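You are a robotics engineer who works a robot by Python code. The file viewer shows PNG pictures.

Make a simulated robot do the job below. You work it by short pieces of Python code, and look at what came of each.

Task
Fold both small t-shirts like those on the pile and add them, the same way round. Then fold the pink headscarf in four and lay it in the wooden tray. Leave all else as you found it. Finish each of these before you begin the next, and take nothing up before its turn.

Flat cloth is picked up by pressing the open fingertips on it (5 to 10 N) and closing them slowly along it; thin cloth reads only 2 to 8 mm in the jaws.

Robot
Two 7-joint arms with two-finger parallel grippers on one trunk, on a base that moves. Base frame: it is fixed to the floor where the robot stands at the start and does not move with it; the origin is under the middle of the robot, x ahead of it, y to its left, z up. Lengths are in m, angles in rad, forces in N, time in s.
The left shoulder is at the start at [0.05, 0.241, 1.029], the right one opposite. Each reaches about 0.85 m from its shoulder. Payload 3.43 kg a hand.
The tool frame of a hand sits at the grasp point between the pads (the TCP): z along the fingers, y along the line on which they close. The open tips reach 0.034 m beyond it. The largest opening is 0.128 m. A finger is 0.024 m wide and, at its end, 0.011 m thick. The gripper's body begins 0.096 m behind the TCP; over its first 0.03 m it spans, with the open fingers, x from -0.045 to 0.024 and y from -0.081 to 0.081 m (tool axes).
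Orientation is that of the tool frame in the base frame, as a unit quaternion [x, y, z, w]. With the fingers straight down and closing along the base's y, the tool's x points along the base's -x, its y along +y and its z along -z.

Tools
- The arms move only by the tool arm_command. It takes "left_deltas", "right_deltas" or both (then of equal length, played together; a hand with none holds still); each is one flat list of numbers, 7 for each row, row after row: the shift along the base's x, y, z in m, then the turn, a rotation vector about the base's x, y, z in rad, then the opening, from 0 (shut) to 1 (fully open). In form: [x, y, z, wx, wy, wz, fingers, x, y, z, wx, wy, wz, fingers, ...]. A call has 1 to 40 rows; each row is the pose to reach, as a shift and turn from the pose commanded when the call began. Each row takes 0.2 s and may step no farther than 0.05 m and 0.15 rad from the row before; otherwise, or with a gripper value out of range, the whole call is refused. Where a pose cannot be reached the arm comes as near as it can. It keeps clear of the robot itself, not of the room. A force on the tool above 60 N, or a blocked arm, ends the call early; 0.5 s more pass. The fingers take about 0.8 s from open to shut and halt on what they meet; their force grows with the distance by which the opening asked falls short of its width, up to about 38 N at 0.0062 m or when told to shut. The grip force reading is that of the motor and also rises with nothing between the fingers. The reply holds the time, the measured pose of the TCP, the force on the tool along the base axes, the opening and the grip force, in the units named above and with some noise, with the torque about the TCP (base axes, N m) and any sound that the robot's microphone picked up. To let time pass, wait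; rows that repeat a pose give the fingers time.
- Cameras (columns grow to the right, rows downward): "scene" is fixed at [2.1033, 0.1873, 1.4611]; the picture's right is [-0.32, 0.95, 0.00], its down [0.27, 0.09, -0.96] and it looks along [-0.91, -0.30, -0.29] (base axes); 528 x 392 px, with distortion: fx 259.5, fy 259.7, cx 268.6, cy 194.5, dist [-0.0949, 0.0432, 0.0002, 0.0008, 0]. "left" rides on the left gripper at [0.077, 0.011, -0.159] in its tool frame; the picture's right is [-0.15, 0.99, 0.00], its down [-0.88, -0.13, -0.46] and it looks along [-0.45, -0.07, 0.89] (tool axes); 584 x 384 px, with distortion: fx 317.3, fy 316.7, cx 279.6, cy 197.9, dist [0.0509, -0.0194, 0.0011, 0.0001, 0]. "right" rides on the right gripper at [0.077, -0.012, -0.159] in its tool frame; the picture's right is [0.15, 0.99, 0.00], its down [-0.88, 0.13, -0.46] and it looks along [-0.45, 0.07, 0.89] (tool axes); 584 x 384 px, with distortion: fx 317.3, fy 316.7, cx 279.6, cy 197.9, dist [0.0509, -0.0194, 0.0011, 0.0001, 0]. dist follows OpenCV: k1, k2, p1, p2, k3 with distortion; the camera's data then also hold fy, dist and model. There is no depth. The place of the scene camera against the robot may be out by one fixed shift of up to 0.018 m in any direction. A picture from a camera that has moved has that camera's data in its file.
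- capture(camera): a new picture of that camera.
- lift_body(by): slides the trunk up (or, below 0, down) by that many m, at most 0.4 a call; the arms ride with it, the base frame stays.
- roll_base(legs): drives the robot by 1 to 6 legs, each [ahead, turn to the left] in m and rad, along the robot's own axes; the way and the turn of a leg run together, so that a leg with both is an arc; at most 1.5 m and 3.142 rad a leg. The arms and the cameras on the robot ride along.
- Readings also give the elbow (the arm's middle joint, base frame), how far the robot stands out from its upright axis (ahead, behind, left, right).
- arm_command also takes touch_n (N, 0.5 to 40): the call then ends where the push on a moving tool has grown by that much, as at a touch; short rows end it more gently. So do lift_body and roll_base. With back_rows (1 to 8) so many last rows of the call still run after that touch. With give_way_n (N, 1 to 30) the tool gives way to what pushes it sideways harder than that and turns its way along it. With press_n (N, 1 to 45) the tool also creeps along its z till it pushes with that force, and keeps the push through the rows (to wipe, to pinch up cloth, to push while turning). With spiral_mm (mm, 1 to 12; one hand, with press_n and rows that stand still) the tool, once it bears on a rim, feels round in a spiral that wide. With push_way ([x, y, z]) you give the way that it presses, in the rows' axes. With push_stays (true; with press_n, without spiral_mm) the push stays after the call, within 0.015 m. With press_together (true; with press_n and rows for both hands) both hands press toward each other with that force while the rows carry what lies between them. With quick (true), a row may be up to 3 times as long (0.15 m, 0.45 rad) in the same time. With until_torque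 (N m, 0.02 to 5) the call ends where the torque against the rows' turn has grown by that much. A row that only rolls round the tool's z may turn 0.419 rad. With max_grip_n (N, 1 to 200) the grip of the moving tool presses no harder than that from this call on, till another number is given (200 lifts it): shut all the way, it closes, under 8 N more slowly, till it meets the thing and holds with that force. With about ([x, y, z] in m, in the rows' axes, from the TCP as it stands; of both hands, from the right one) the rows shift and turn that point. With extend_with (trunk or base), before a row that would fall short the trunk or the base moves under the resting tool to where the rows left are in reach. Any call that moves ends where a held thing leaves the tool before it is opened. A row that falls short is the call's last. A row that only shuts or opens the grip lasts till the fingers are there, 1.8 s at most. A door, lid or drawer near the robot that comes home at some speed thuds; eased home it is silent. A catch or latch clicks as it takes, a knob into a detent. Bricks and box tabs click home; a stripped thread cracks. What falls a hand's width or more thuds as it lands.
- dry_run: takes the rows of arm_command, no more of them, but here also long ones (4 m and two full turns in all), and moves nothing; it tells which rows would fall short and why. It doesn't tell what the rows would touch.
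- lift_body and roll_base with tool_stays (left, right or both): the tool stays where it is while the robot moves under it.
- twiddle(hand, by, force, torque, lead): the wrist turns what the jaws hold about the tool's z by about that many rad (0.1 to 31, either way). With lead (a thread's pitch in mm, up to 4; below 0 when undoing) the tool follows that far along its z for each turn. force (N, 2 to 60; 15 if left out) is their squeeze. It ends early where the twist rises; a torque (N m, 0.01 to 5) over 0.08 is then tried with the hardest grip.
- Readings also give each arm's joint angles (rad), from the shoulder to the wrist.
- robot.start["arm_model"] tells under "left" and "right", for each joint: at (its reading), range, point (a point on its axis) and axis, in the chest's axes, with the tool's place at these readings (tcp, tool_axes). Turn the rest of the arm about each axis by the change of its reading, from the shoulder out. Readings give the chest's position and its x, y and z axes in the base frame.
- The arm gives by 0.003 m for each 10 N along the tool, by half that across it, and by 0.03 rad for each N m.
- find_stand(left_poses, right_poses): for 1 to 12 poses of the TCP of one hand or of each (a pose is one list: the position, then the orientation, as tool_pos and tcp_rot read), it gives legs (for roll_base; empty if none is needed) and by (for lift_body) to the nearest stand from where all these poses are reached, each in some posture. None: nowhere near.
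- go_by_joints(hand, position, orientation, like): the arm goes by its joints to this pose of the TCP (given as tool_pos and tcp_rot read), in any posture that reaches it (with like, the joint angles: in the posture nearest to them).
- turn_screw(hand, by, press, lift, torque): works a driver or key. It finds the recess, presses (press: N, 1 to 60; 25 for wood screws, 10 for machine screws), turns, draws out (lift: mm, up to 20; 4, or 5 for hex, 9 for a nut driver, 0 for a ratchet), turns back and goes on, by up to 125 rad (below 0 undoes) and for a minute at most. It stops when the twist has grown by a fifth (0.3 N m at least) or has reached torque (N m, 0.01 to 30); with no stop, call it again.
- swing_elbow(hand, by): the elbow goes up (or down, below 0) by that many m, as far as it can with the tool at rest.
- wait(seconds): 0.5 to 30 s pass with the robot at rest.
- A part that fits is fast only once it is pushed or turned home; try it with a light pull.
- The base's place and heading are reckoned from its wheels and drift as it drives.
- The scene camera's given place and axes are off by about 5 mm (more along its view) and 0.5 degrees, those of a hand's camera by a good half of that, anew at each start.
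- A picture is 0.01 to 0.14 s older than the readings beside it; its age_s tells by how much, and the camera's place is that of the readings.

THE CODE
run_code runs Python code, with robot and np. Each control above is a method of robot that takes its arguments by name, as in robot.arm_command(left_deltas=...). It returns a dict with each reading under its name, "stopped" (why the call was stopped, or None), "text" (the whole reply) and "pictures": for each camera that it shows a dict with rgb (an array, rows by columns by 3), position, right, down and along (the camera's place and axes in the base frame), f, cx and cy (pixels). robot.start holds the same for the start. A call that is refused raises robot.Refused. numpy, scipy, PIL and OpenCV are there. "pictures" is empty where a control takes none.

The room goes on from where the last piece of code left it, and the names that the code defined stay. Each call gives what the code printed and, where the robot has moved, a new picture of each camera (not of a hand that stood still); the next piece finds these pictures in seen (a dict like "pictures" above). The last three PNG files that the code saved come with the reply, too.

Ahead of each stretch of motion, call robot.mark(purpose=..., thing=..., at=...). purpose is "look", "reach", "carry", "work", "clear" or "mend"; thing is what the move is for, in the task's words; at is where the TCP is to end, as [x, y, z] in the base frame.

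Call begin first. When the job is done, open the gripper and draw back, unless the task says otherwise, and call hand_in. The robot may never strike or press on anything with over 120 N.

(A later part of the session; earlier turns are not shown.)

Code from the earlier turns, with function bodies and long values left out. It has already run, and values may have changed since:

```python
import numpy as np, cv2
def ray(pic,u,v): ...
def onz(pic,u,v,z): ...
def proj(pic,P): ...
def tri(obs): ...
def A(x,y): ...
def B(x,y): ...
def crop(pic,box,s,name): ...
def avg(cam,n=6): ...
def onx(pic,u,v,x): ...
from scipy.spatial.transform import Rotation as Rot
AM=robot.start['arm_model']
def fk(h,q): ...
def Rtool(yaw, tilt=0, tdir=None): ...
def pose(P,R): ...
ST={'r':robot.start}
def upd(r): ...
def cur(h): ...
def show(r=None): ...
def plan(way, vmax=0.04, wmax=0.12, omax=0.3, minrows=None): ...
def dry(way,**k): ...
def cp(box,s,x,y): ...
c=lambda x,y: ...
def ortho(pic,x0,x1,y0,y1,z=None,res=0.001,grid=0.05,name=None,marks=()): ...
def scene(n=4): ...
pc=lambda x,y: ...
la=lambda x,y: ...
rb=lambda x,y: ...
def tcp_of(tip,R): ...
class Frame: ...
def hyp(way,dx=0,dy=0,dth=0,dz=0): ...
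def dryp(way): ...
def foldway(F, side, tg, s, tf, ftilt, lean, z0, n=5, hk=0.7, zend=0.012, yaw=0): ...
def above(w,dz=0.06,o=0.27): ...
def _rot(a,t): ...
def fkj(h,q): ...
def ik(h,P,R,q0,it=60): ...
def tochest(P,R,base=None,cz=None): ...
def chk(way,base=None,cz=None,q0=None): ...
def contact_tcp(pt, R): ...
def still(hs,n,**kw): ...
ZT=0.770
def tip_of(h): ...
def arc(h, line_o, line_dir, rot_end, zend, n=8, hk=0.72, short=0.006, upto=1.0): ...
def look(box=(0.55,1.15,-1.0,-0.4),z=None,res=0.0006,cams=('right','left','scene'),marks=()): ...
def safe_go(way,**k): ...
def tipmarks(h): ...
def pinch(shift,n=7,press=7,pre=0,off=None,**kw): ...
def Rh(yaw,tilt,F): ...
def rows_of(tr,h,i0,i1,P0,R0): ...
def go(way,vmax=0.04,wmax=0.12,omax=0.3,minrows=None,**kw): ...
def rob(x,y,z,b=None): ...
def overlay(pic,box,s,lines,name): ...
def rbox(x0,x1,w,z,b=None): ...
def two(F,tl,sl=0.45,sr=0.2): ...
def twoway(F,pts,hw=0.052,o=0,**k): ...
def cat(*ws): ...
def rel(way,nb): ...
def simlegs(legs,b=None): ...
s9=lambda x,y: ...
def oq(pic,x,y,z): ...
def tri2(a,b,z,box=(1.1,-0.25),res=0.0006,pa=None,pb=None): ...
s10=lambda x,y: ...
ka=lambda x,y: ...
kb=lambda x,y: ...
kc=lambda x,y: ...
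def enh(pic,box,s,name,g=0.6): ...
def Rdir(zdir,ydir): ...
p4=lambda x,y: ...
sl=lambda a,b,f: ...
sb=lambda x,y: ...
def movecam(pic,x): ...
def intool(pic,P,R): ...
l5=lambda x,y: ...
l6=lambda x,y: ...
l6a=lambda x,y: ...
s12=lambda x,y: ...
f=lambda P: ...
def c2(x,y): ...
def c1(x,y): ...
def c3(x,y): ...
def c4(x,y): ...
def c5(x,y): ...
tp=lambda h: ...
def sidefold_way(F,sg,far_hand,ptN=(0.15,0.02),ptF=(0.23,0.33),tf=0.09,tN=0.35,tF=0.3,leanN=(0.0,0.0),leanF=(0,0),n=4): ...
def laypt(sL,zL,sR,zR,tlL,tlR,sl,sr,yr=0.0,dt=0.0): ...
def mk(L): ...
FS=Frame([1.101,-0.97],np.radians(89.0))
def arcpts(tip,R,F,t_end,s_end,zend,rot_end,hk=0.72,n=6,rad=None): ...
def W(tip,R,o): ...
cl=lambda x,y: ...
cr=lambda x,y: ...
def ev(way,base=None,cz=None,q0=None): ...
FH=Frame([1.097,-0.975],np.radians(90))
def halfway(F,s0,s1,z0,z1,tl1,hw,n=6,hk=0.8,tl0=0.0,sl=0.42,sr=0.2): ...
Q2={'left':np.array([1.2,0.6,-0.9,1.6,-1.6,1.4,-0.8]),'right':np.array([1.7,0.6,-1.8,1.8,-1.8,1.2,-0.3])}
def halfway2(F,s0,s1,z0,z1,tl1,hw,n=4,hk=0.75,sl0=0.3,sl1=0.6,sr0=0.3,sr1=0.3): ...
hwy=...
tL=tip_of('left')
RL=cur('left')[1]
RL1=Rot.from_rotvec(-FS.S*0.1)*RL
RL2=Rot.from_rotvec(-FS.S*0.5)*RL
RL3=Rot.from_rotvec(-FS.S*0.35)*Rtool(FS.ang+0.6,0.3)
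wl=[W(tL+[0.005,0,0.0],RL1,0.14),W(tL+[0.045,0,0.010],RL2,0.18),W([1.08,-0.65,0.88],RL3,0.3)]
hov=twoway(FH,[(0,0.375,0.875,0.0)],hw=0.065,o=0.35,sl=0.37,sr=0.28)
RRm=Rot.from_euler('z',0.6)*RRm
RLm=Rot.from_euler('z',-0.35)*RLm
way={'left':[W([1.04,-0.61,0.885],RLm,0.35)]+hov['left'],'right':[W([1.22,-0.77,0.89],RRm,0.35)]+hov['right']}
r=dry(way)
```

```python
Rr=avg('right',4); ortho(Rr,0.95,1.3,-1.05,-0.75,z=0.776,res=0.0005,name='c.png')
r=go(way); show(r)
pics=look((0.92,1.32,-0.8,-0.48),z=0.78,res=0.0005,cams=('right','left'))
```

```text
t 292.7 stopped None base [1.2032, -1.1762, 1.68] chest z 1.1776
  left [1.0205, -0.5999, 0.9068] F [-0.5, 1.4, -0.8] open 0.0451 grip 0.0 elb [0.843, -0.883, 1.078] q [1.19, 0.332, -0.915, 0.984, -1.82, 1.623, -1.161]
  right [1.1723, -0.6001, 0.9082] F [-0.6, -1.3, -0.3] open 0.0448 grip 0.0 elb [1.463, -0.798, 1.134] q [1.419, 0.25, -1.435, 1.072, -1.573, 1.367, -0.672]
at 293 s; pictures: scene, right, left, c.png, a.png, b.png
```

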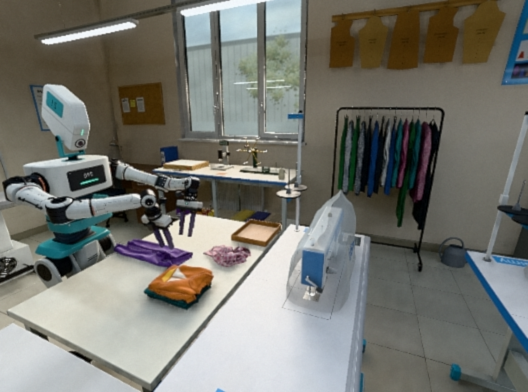

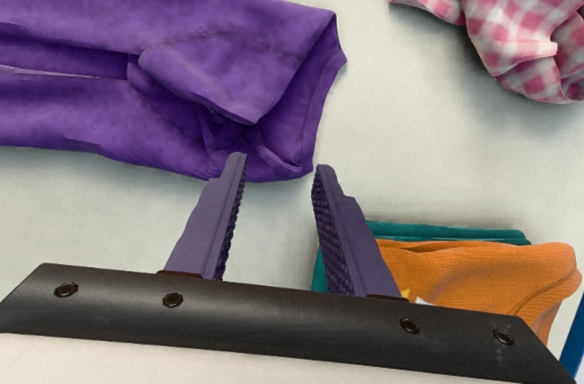

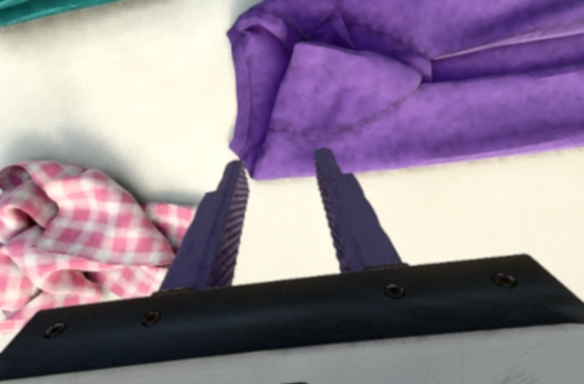

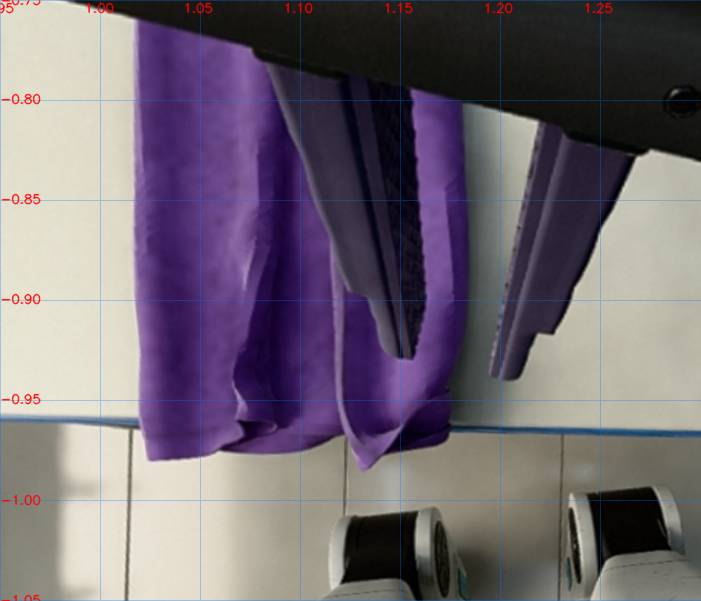

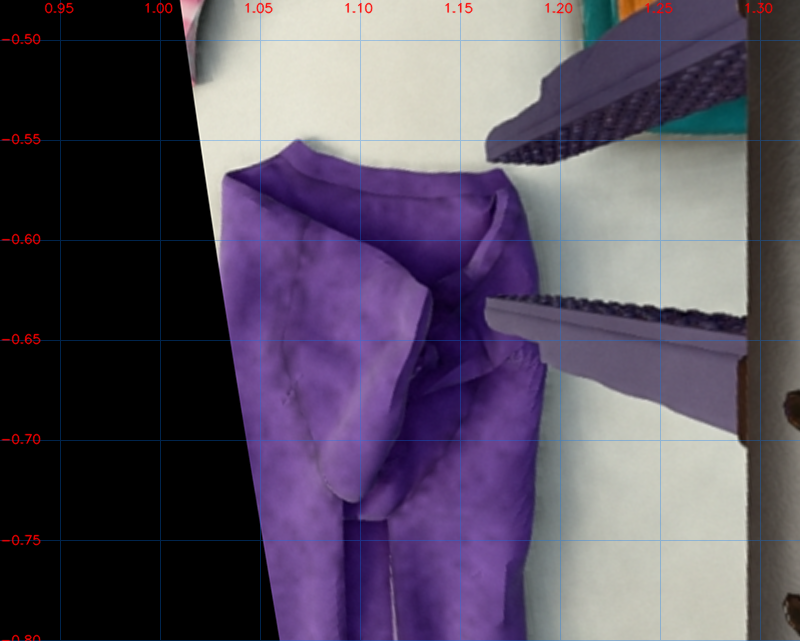

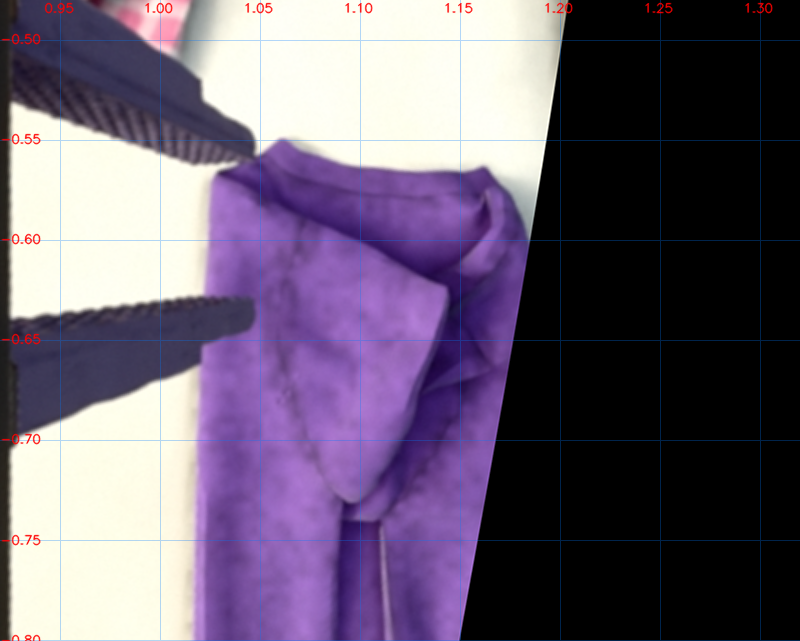

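```python
FH=Frame([1.099,-0.977],np.radians(88.8))
RL0,RR0=two(FH,0.0,sl=0.37,sr=0.28)
pL=np.array([1.045,-0.579,0]); pR=np.array([1.167,-0.585,0])
print(FH.inv(pL),FH.inv(pR))
down={'left':[(contact_tcp(pL+[0,0,ZT+0.028],RL0),RL0,0.38)],'right':[(contact_tcp(pR+[0,0,ZT+0.028],RR0),RR0,0.39)]}
robot.mark(purpose='reach',thing='purple t-shirt shoulders',at=[float(x) for x in down['right'][0][0]])
r=safe_go(down,vmax=0.03); show(r)
print(tip_of('left'),tip_of('right'))
L=avg('left',4); Rr=avg('right',4)
enh(L,(130,40,450,280),3,'a.png',0.8); enh(Rr,(130,40,450,280),3,'b.png',0.6)
```

```text
[-0.0623  0.3968] [0.0598 0.3933]
3 rows: every row is in reach
t 294.1 stopped None base [1.2032, -1.1762, 1.68] chest z 1.1776
  left [1.0405, -0.5792, 0.8331] F [-0.2, 1.9, -0.7] open 0.0479 grip 0.1 elb [0.892, -0.87, 1.07] q [1.178, 0.169, -0.972, 0.654, -1.855, 1.471, -1.344]
  right [1.1677, -0.5844, 0.8325] F [-2.7, 1.1, -0.7] open 0.0497 grip 0.1 elb [1.436, -0.804, 1.1] q [1.311, 0.161, -1.473, 0.88, -1.618, 1.244, -0.77]
[ 1.0527 -0.5795  0.8014] [ 1.1585 -0.584   0.7998]
at 294 s; pictures: scene, right, left, a.png, b.png
```

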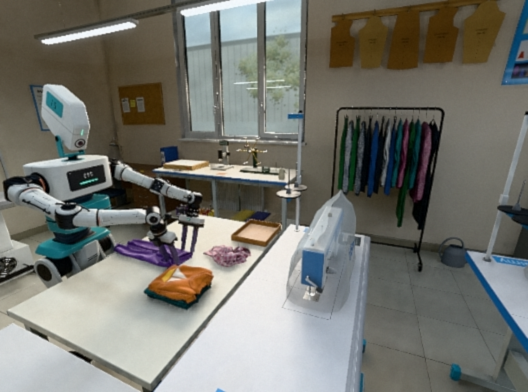

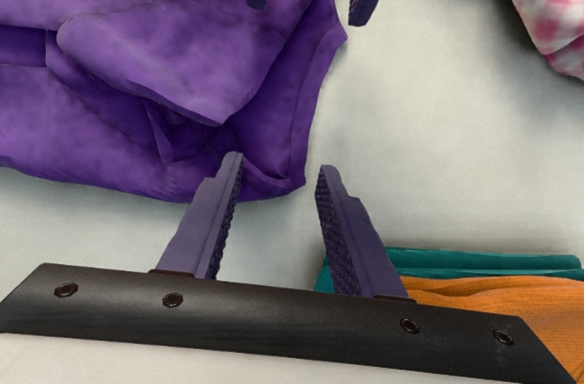

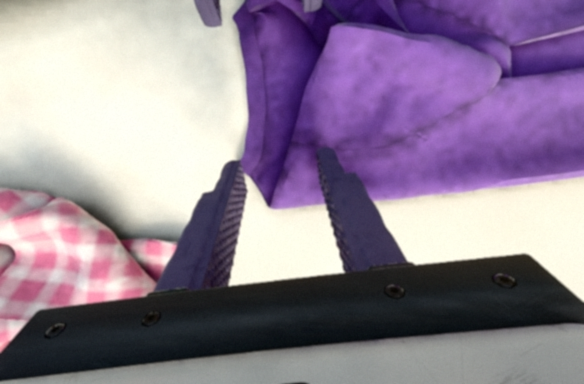

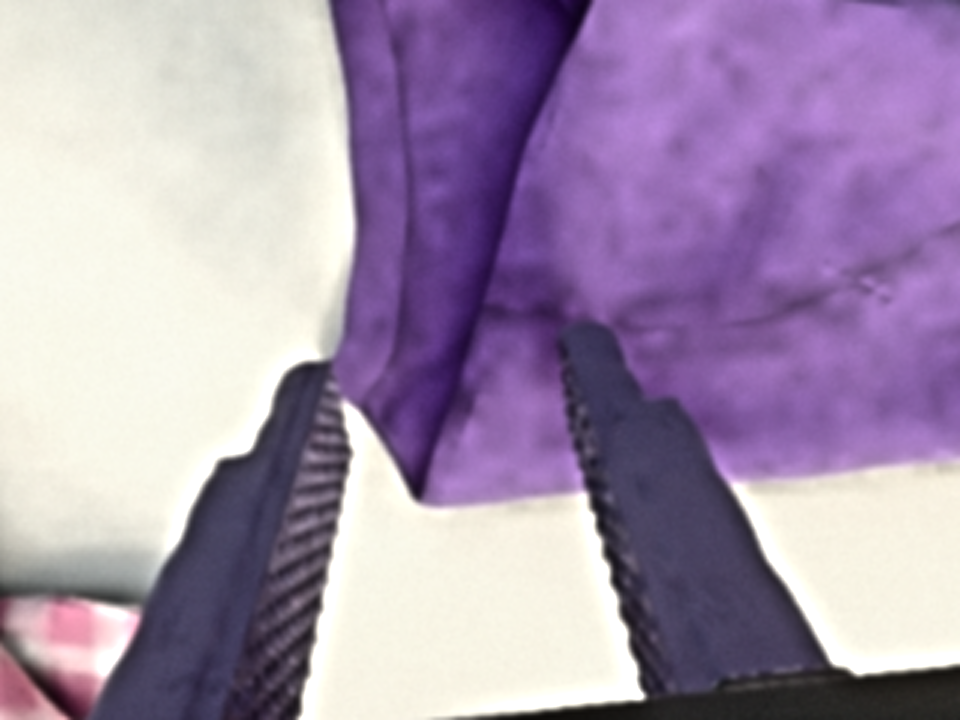

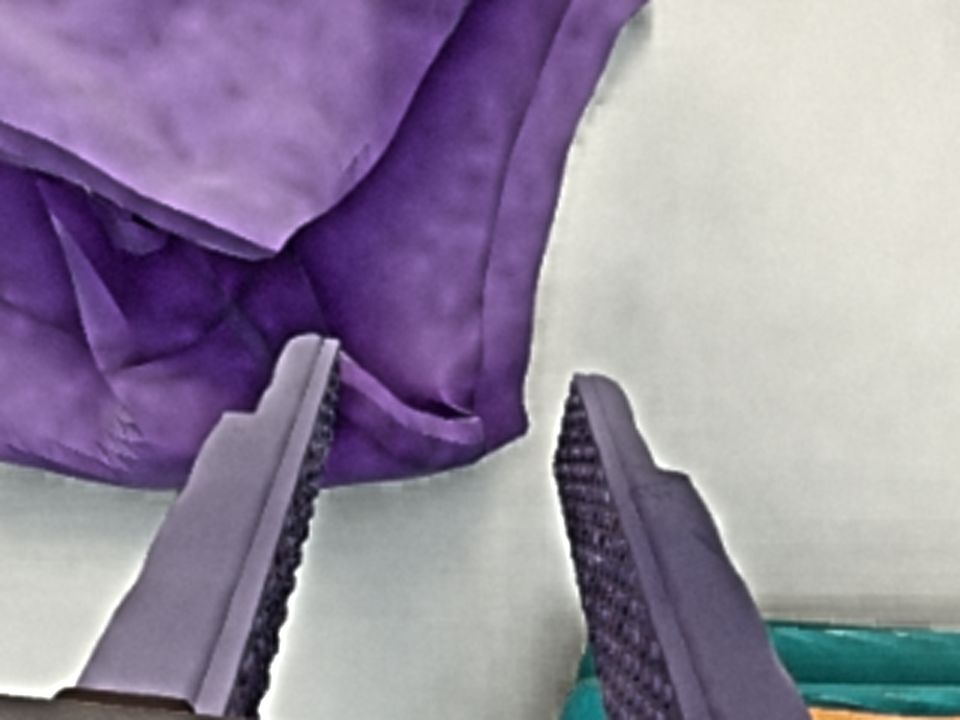

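```python
PL,RL=cur('left'); PR,RR=cur('right')
r=dry({'left':[(PL+[-0.004,0.005,-0.03],RL,0.38)],'right':[(PR+[0.004,0,-0.03],RR,0.39)]})
if 'every row' in r['text']:
    r=pinch({'left':-FH.S*0.019,'right':-FH.S*0.019},n=8,pre=5,off={'left':[-0.004,0.005,-0.014],'right':[0.004,0,-0.014]}); show(r)
    tL=tip_of('left'); tR=tip_of('right'); print(tL,tR,FH.inv(tL),FH.inv(tR))
    L=avg('left',4); Rr=avg('right',4)
    enh(L,(130,0,500,280),2.8,'a.png',0.8); enh(Rr,(80,0,450,280),2.8,'b.png',0.6)
```

```text
1 rows: every row is in reach
t 297.7 stopped None base [1.2032, -1.1762, 1.68] chest z 1.1776
  left [1.0367, -0.5914, 0.8096] F [0.2, 4.8, 6.1] open 0.0059 grip 5.6 elb [0.879, -0.881, 1.052] q [1.114, 0.215, -0.984, 0.737, -1.854, 1.433, -1.328]
  right [1.17, -0.6024, 0.8096] F [-0.9, 0.7, 6.6] open 0.0059 grip 4.9 elb [1.453, -0.808, 1.086] q [1.264, 0.215, -1.492, 0.988, -1.648, 1.187, -0.719]
[ 1.0491 -0.5915  0.7779] [ 1.1604 -0.6018  0.777 ] [-0.058   0.3843] [0.0535 0.3764]
at 298 s; pictures: scene, right, left, a.png, b.png
```

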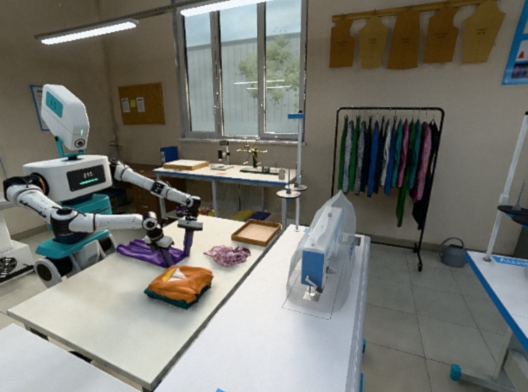

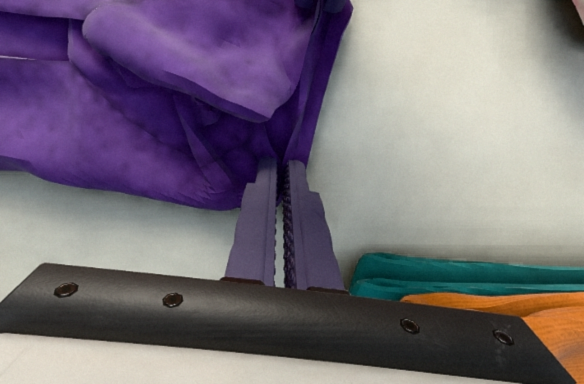

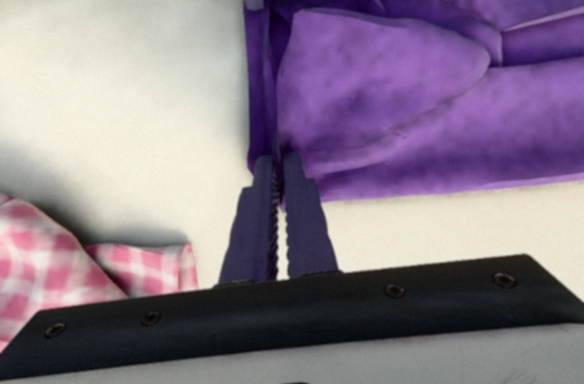

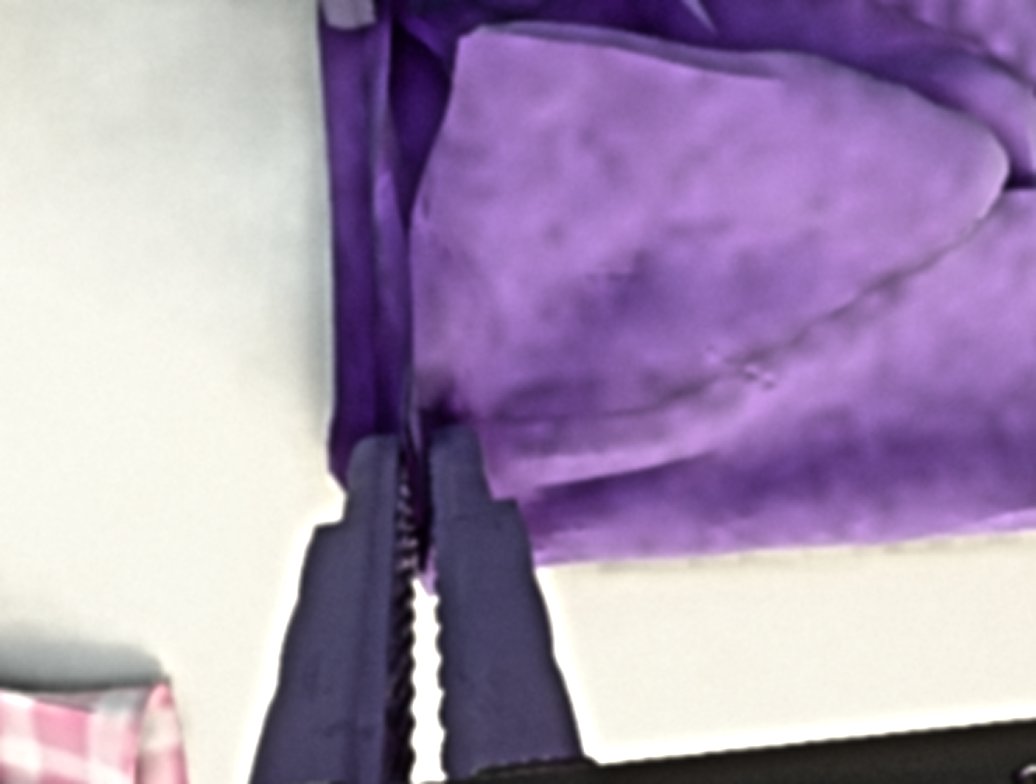

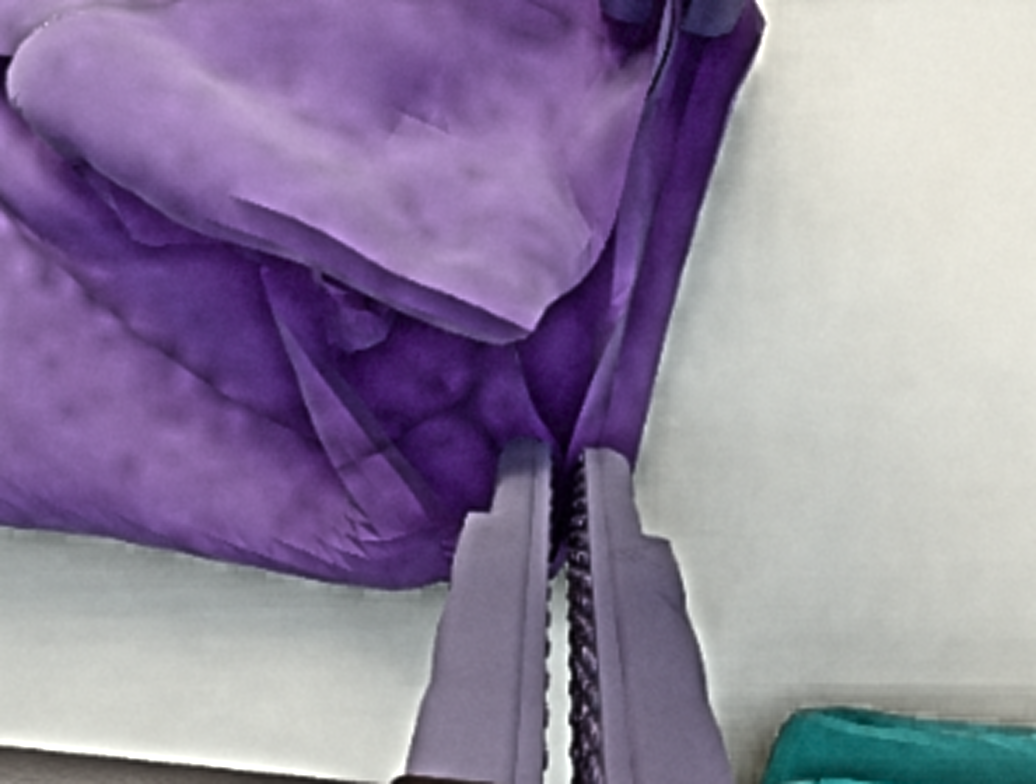

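```python
def arcS(tip,R,F,s_end,zend,rot_end,hk=0.8,n=8,dt=0.0):
    t0,s0=F.inv(tip)[:2]; Wl=[]; c=(s0+s_end)/2; r_=(s0-s_end)/2
    for i in range(1,n+1):
        f=i/n; a=np.pi*f
        pt=F.P(t0+dt*f,c+r_*np.cos(a),tip[2]+(zend-tip[2])*f+hk*abs(r_)*np.sin(a))
        Ri=Rot.from_rotvec(np.array(rot_end)*f)*R
        Wl.append((tcp_of(pt,Ri),Ri,None))
    return Wl
fw={'left':arcS(tL,cur('left')[1],FH,0.036,ZT+0.036,-FH.S*0.15+FH.T*0.08),'right':arcS(tR,cur('right')[1],FH,0.043,ZT+0.036,FH.S*0.05+FH.T*0.08)}
_=chk(fw)
robot.mark(purpose='work',thing='purple t-shirt',at=[float(x) for x in fw['right'][-1][0]])
r=safe_go(fw,vmax=0.028); show(r)
pics=look((0.92,1.32,-1.05,-0.68),z=0.795,res=0.0005,cams=('right','left'))
s=scene(8); enh(s,(90,215,200,285),9,'c.png',0.5)
```

```text
0  l e=0.000 mg=0.47(j6) q=[ 1.1  0.3 -1.   1.  -1.8  1.5 -1.2] r e=0.000 mg=0.71(j2) q=[ 1.3  0.3 -1.5  1.2 -1.6  1.3 -0.6] d=0.135
1  l e=0.000 mg=0.39(j6) q=[ 1.1  0.5 -0.9  1.3 -1.8  1.6 -1. ] r e=0.000 mg=0.70(j6) q=[ 1.4  0.4 -1.5  1.4 -1.6  1.3 -0.4] d=0.135
2  l e=0.000 mg=0.35(j6) q=[ 1.   0.6 -0.9  1.6 -1.7  1.7 -0.8] r e=0.000 mg=0.66(j6) q=[ 1.4  0.5 -1.4  1.7 -1.6  1.3 -0.2] d=0.136
3  l e=0.000 mg=0.36(j6) q=[ 1.   0.7 -0.8  1.9 -1.6  1.6 -0.7] r e=0.000 mg=0.55(j4) q=[ 1.5  0.5 -1.4  2.  -1.7  1.4  0. ] d=0.137
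4  l e=0.000 mg=0.31(j4) q=[ 0.8  0.9 -0.7  2.2 -1.6  1.6 -0.6] r e=0.000 mg=0.34(j4) q=[ 1.5  0.5 -1.5  2.2 -1.8  1.4  0.2] d=0.137
5  l e=0.000 mg=0.11(j4) q=[ 0.6  1.1 -0.7  2.4 -1.6  1.4 -0.6] r e=0.000 mg=0.18(j4) q=[ 1.4  0.4 -1.6  2.3 -1.9  1.4  0.4] d=0.138
6  l e=0.000 mg=0.02(j4) q=[ 0.4  1.2 -0.7  2.5 -1.8  1.2 -0.6] r e=0.000 mg=0.12(j4) q=[ 1.3  0.4 -1.7  2.4 -2.1  1.4  0.6] d=0.139
7  l e=0.000 mg=0.06(j4) q=[ 0.3  1.2 -0.8  2.4 -1.9  1.1 -0.7] r e=0.000 mg=0.15(j4) q=[ 1.2  0.4 -1.8  2.4 -2.3  1.3  0.6] d=0.140
18 rows: every row is in reach
t 301.8 stopped None base [1.2031, -1.1762, 1.68] chest z 1.1782
  left [1.0239, -0.9445, 0.8301] F [0.6, 2.2, 0.4] open 0.0035 grip 38.2 elb [0.669, -1.14, 1.063] q [0.25, 1.213, -0.81, 2.436, -1.934, 1.059, -0.71]
  right [1.1653, -0.9403, 0.8328] F [-2.4, -0.3, -1.0] open 0.0032 grip 37.9 elb [1.509, -0.825, 1.063] q [1.183, 0.391, -1.784, 2.349, -2.323, 1.342, 0.564]
at 302 s; pictures: scene, right, left, a.png, b.png, c.png
```

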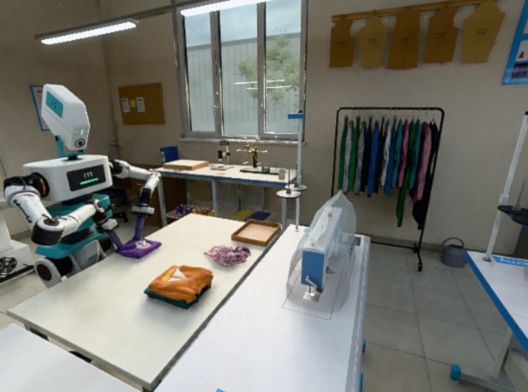

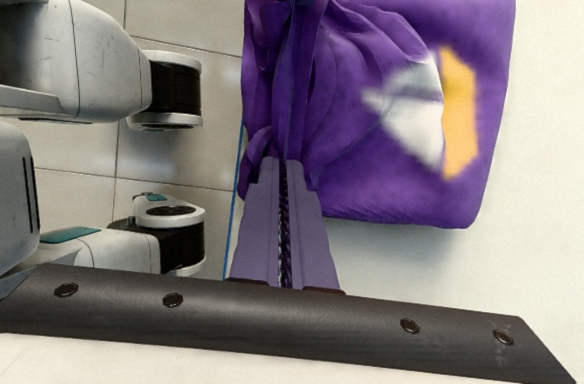

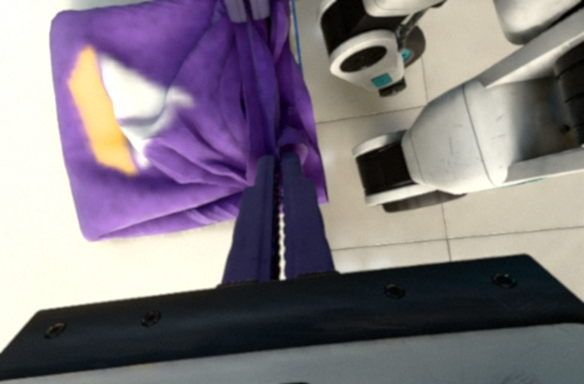

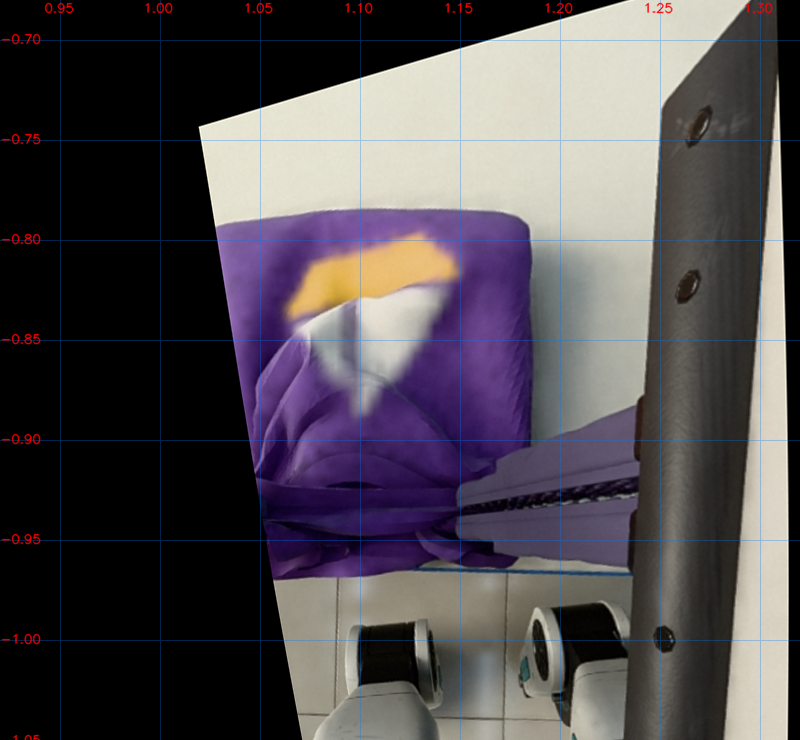

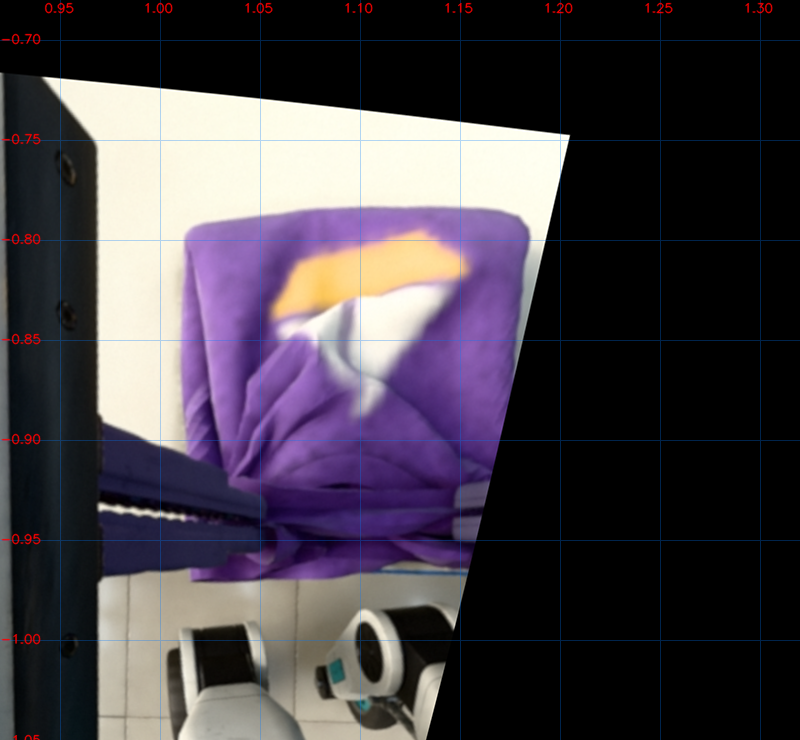

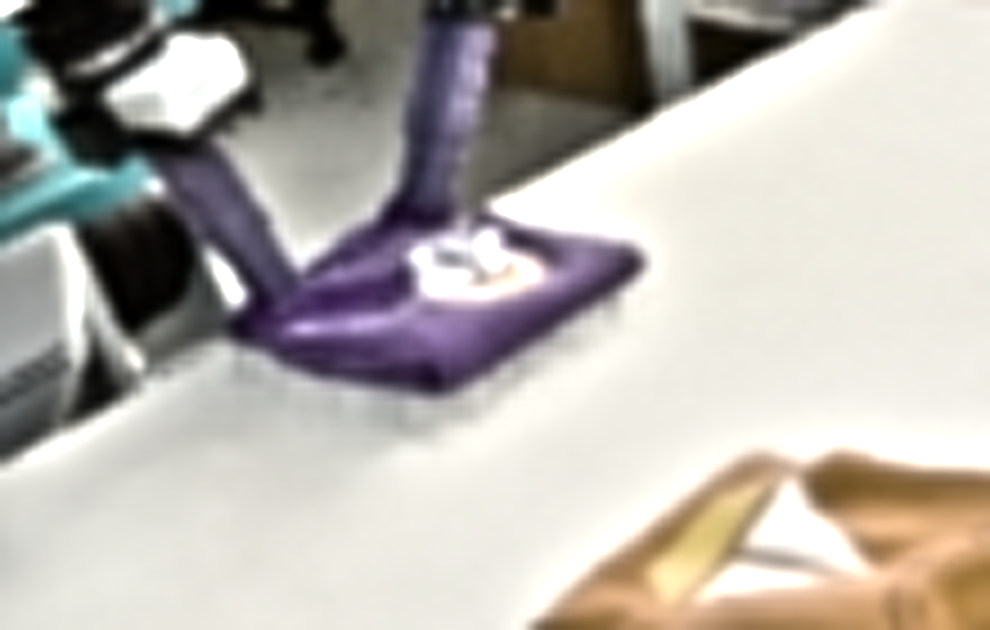

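```python
tL=tip_of('left'); tR=tip_of('right'); RL=cur('left')[1]; RR=cur('right')[1]
rt=lambda a,R: Rot.from_rotvec(FH.T*a)*R
RLp=Rot.from_rotvec(FH.T*0.0)*Rtool(FH.ang+np.pi/2,-0.5)
RRp=Rtool(np.radians(-45),0.0)
wl=[W(tL+[0,-0.004,0.001],rt(-0.05,RL),0.14),W(tL+[0,-0.04,0.008],rt(-0.3,RL),0.18),W(tL+[-0.04,-0.03,0.06],rt(-0.35,RL),0.25),W([0.90,-0.82,0.88],RLp,0.4)]
wr=[W(tR+[0,-0.004,0.001],rt(-0.05,RR),0.14),W(tR+[0,-0.04,0.008],rt(-0.3,RR),0.18),W(tR+[0.0,-0.03,0.06],rt(-0.3,RR),0.3),W([1.10,-0.885,0.875],RRp,1.0)]
way={'left':wl,'right':wr}
_=chk(way)
r=dry(way,vmax=[0.02,0.016,0.035,0.04],minrows=[3,0,0,0])
```

```text
0  l e=0.000 mg=0.09(j4) q=[ 0.3  1.2 -0.8  2.4 -1.9  1.1 -0.7] r e=0.000 mg=0.17(j4) q=[ 1.2  0.4 -1.8  2.3 -2.3  1.3  0.6] d=0.141
1  l e=0.000 mg=0.15(j4) q=[ 0.4  1.1 -0.8  2.4 -1.7  1.3 -0.7] r e=0.000 mg=0.22(j4) q=[ 1.2  0.5 -1.7  2.3 -2.   1.2  0.4] d=0.142
2  l e=0.000 mg=0.18(j4) q=[ 0.4  1.3 -0.7  2.3 -1.4  1.4 -0.7] r e=0.000 mg=0.18(j4) q=[ 1.3  0.5 -1.6  2.3 -1.8  1.3  0.5] d=0.181
3  l e=0.000 mg=0.50(j6) q=[ 0.6  1.2 -0.6  1.9 -1.4  1.5 -1.2] r e=0.000 mg=0.38(j6) q=[ 1.4  0.  -1.6  1.8 -1.7  1.6  1.1] d=0.226
14 rows: every row is in reach
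at 302 s; pictures: scene
```

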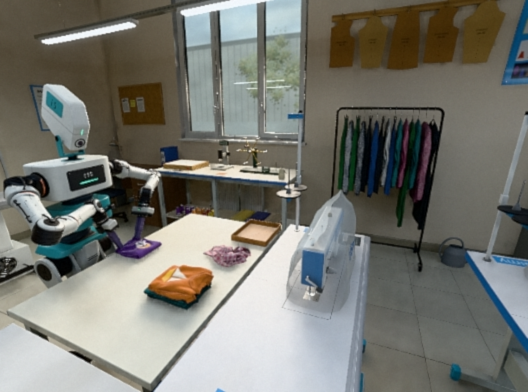

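```python
robot.mark(purpose='clear',thing='purple t-shirt',at=[float(x) for x in wr[2][0]])
r=go(way,vmax=[0.02,0.016,0.035,0.04],minrows=[3,0,0,0]); show(r)
pics=look((0.92,1.32,-1.05,-0.68),z=0.79,res=0.0005,cams=('right','left'))
s=scene(8); enh(s,(90,215,200,285),9,'c.png',0.5)
```

```text
t 305.1 stopped None base [1.2032, -1.1762, 1.68] chest z 1.1781
  left [0.8844, -0.819, 0.9108] F [-0.1, 1.9, -0.3] open 0.0514 grip 0.1 elb [0.668, -1.096, 1.082] q [0.609, 1.178, -0.6, 1.89, -1.407, 1.513, -1.157]
  right [1.1009, -0.8849, 0.909] F [-0.1, -2.1, 0.5] open 0.1281 grip 0.1 elb [1.389, -0.801, 1.134] q [1.426, 0.01, -1.559, 1.829, -1.705, 1.618, 1.134]
at 305 s; pictures: scene, right, left, a.png, b.png, c.png
```

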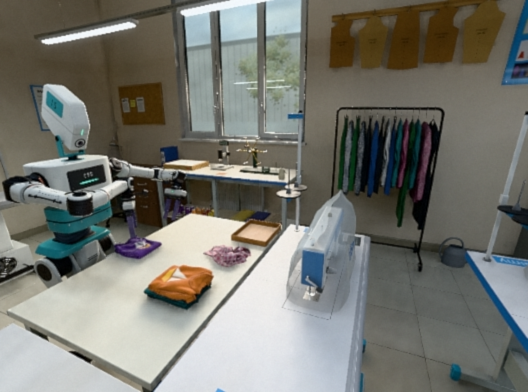

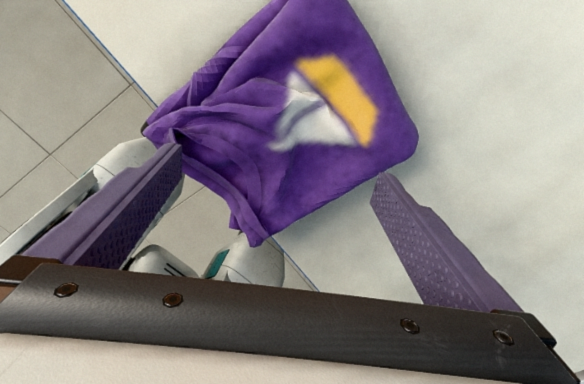

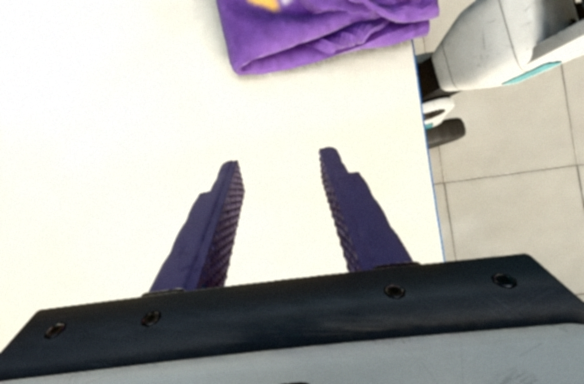

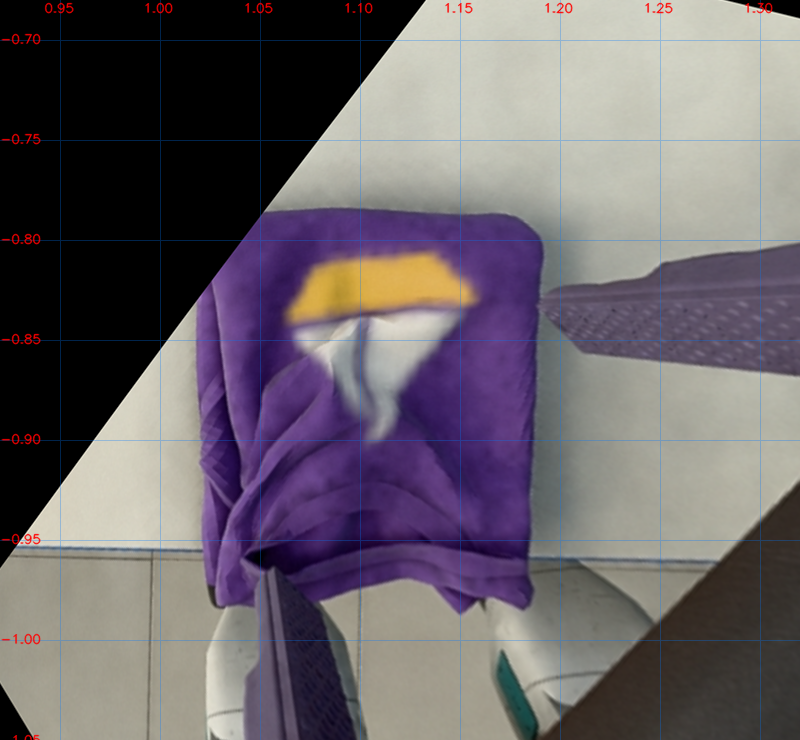

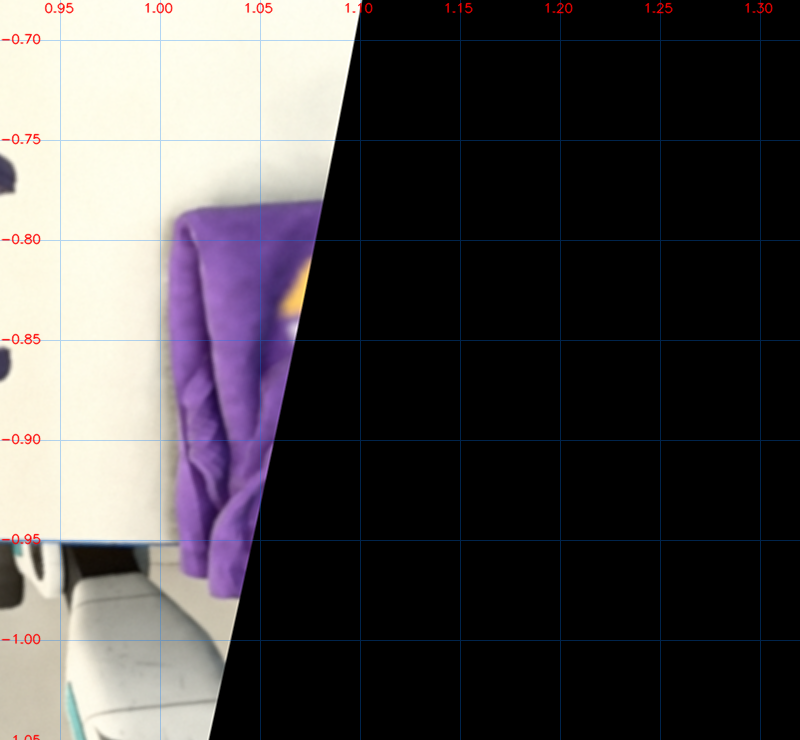

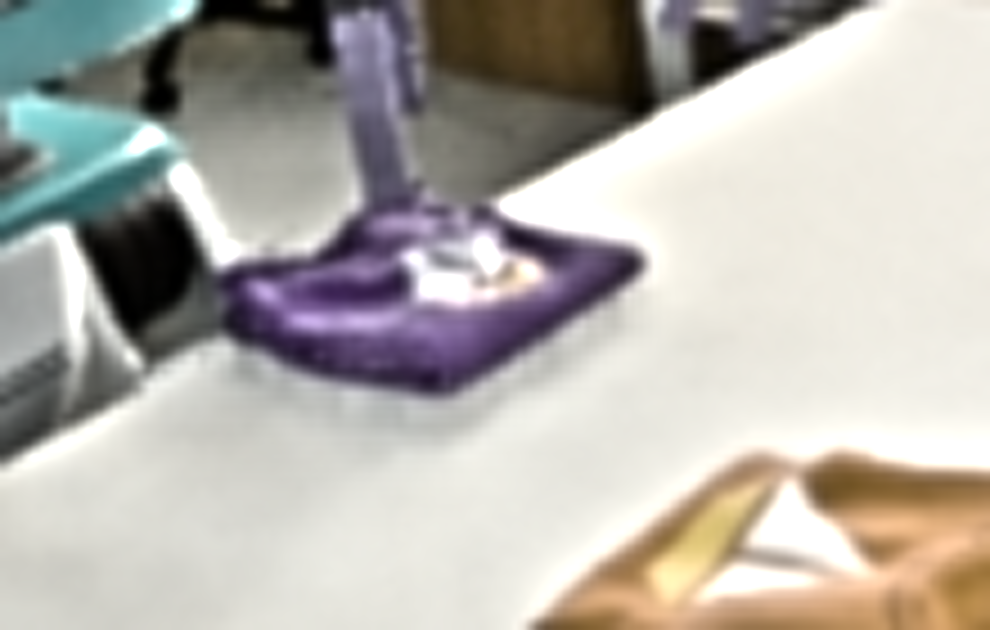

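```python
RRp=Rtool(np.radians(-45),0.0)
robot.mark(purpose='reach',thing='purple t-shirt',at=[1.102,-0.877,0.822])
r=safe_go({'right':[W([1.102,-0.877,0.79],RRp,1.0)]},vmax=0.025); show(r)
robot.mark(purpose='work',thing='purple t-shirt',at=[1.12,-0.83,0.815])
rows=[0,0,0,0,0,0,1.0]*4
for i in range(1,6):
    f=i/5; rows+=[0.018*f,0.047*f,0,0,0,0.45*f,1.0]
r=upd(robot.arm_command(right_deltas=rows,press_n=5,push_way=[0,0,-1])); show(r); print(tip_of('right'))
pics=look((0.92,1.32,-1.05,-0.68),z=0.79,res=0.0005,cams=('right','left'))
s=scene(8); enh(s,(90,215,200,285),9,'c.png',0.5)
```

```text
4 rows: every row is in reach
t 306.4 stopped None base [1.2032, -1.1762, 1.68] chest z 1.1781
  left [0.8842, -0.8193, 0.9106] F [0.1, 1.6, -0.8] open 0.0514 grip 0.1 elb [0.667, -1.096, 1.082] q [0.607, 1.18, -0.6, 1.894, -1.408, 1.51, -1.155]
  right [1.101, -0.8768, 0.8239] F [-1.0, -1.5, 1.4] open 0.1281 grip 0.1 elb [1.393, -0.81, 1.092] q [1.299, 0.019, -1.709, 1.745, -1.862, 1.48, 1.077]
t 308.6 stopped None base [1.2032, -1.1762, 1.68] chest z 1.1781
  left [0.8843, -0.8193, 0.9106] F [0.1, 1.9, -0.7] open 0.0514 grip 0.0 elb [0.668, -1.096, 1.082] q [0.607, 1.18, -0.6, 1.894, -1.408, 1.51, -1.155]
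  right [1.1193, -0.8295, 0.8167] F [-2.0, -3.0, 2.3] open 0.1281 grip 0.1 elb [1.417, -0.804, 1.104] q [1.34, 0.098, -1.733, 1.672, -1.813, 1.405, 0.478]
[ 1.119  -0.8299  0.7827]
at 309 s; pictures: scene, right, a.png, b.png, c.png
```

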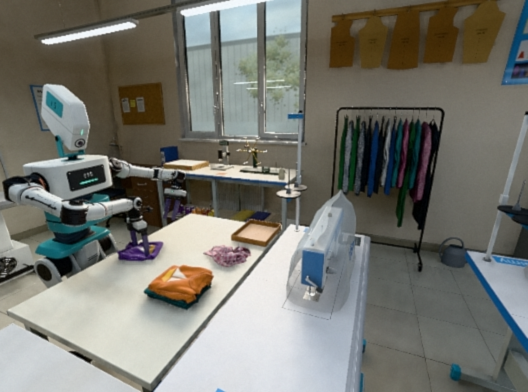

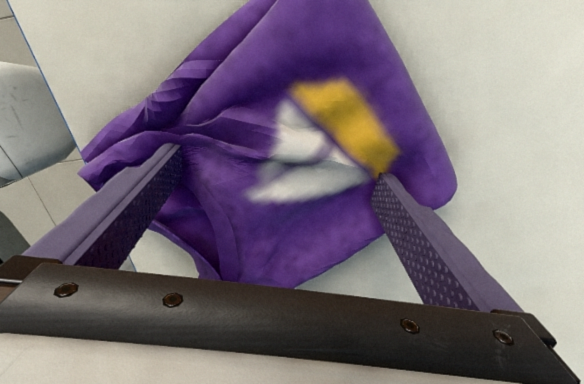

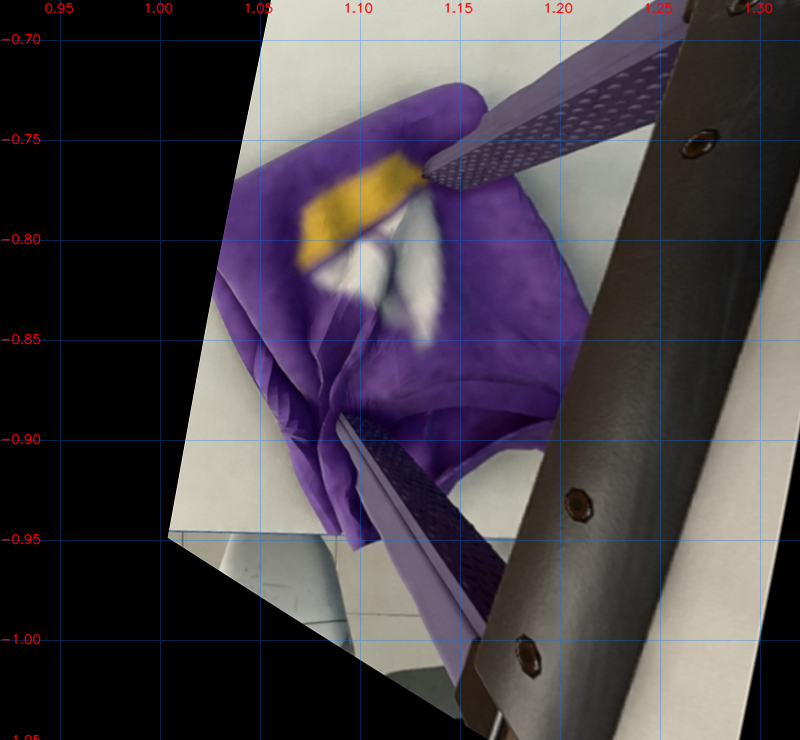

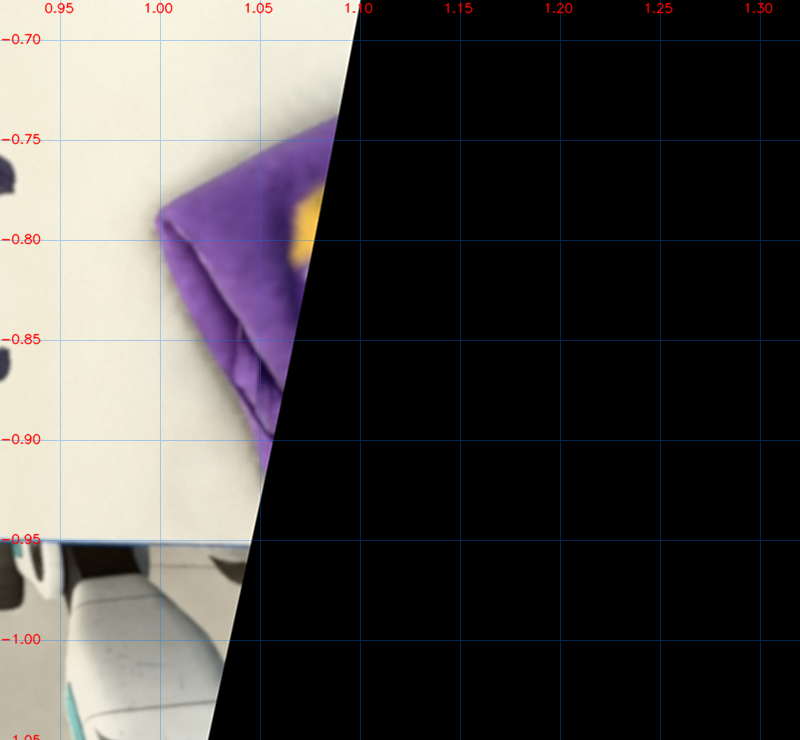

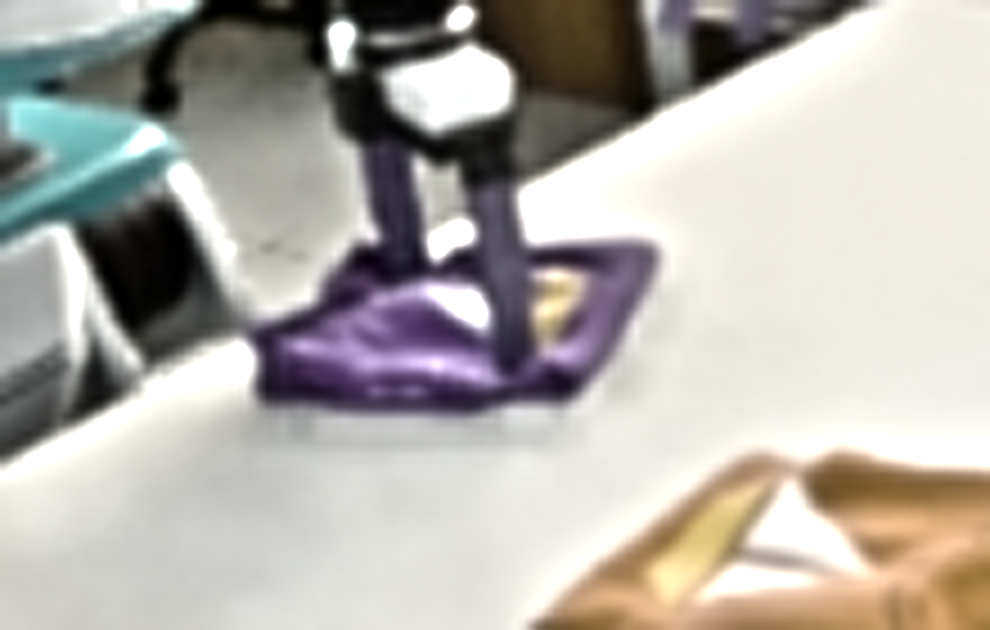

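```python
P,R=cur('right'); tgt=np.array([1.245,-0.76,P[2]]); N=21; rows=[]; wy=[]
for i in range(1,N+1):
    f=i/N; g=np.sin(f*np.pi/2)
    dp=(tgt-P)*np.array([f,g,0]); a=(np.pi-0.45+0.02)*f
    rows+=[float(dp[0]),float(dp[1]),0,0,0,float(a),1.0]; wy.append((P+dp,Rot.from_euler('z',a)*R,1.0))
r=robot.dry_run(right_deltas=rows); print(r['text'][:300])
robot.mark(purpose='work',thing='purple t-shirt',at=[float(x) for x in tgt])
r=upd(robot.arm_command(right_deltas=rows,press_n=5,push_way=[0,0,-1])); show(r); print(tip_of('right'))
pics=look((1.05,1.45,-0.95,-0.55),z=0.79,res=0.0005,cams=('right',))
s=scene(8); enh(s,(100,225,220,305),8,'c.png',0.5)
```

```text
every row is in reach
t 313.5 stopped None base [1.2032, -1.1762, 1.68] chest z 1.1781
  left [0.8841, -0.8195, 0.9107] F [-0.2, 2.3, -0.7] open 0.0514 grip 0.0 elb [0.668, -1.096, 1.082] q [0.607, 1.18, -0.6, 1.894, -1.408, 1.51, -1.155]
  right [1.2448, -0.7596, 0.8151] F [-3.2, -1.9, 4.8] open 0.1277 grip 0.0 elb [1.523, -0.807, 1.151] q [1.501, 0.443, -1.895, 1.777, -1.712, 1.243, -2.48]
[ 1.245  -0.7596  0.7811]
at 314 s; pictures: scene, right, a.png, c.png
```

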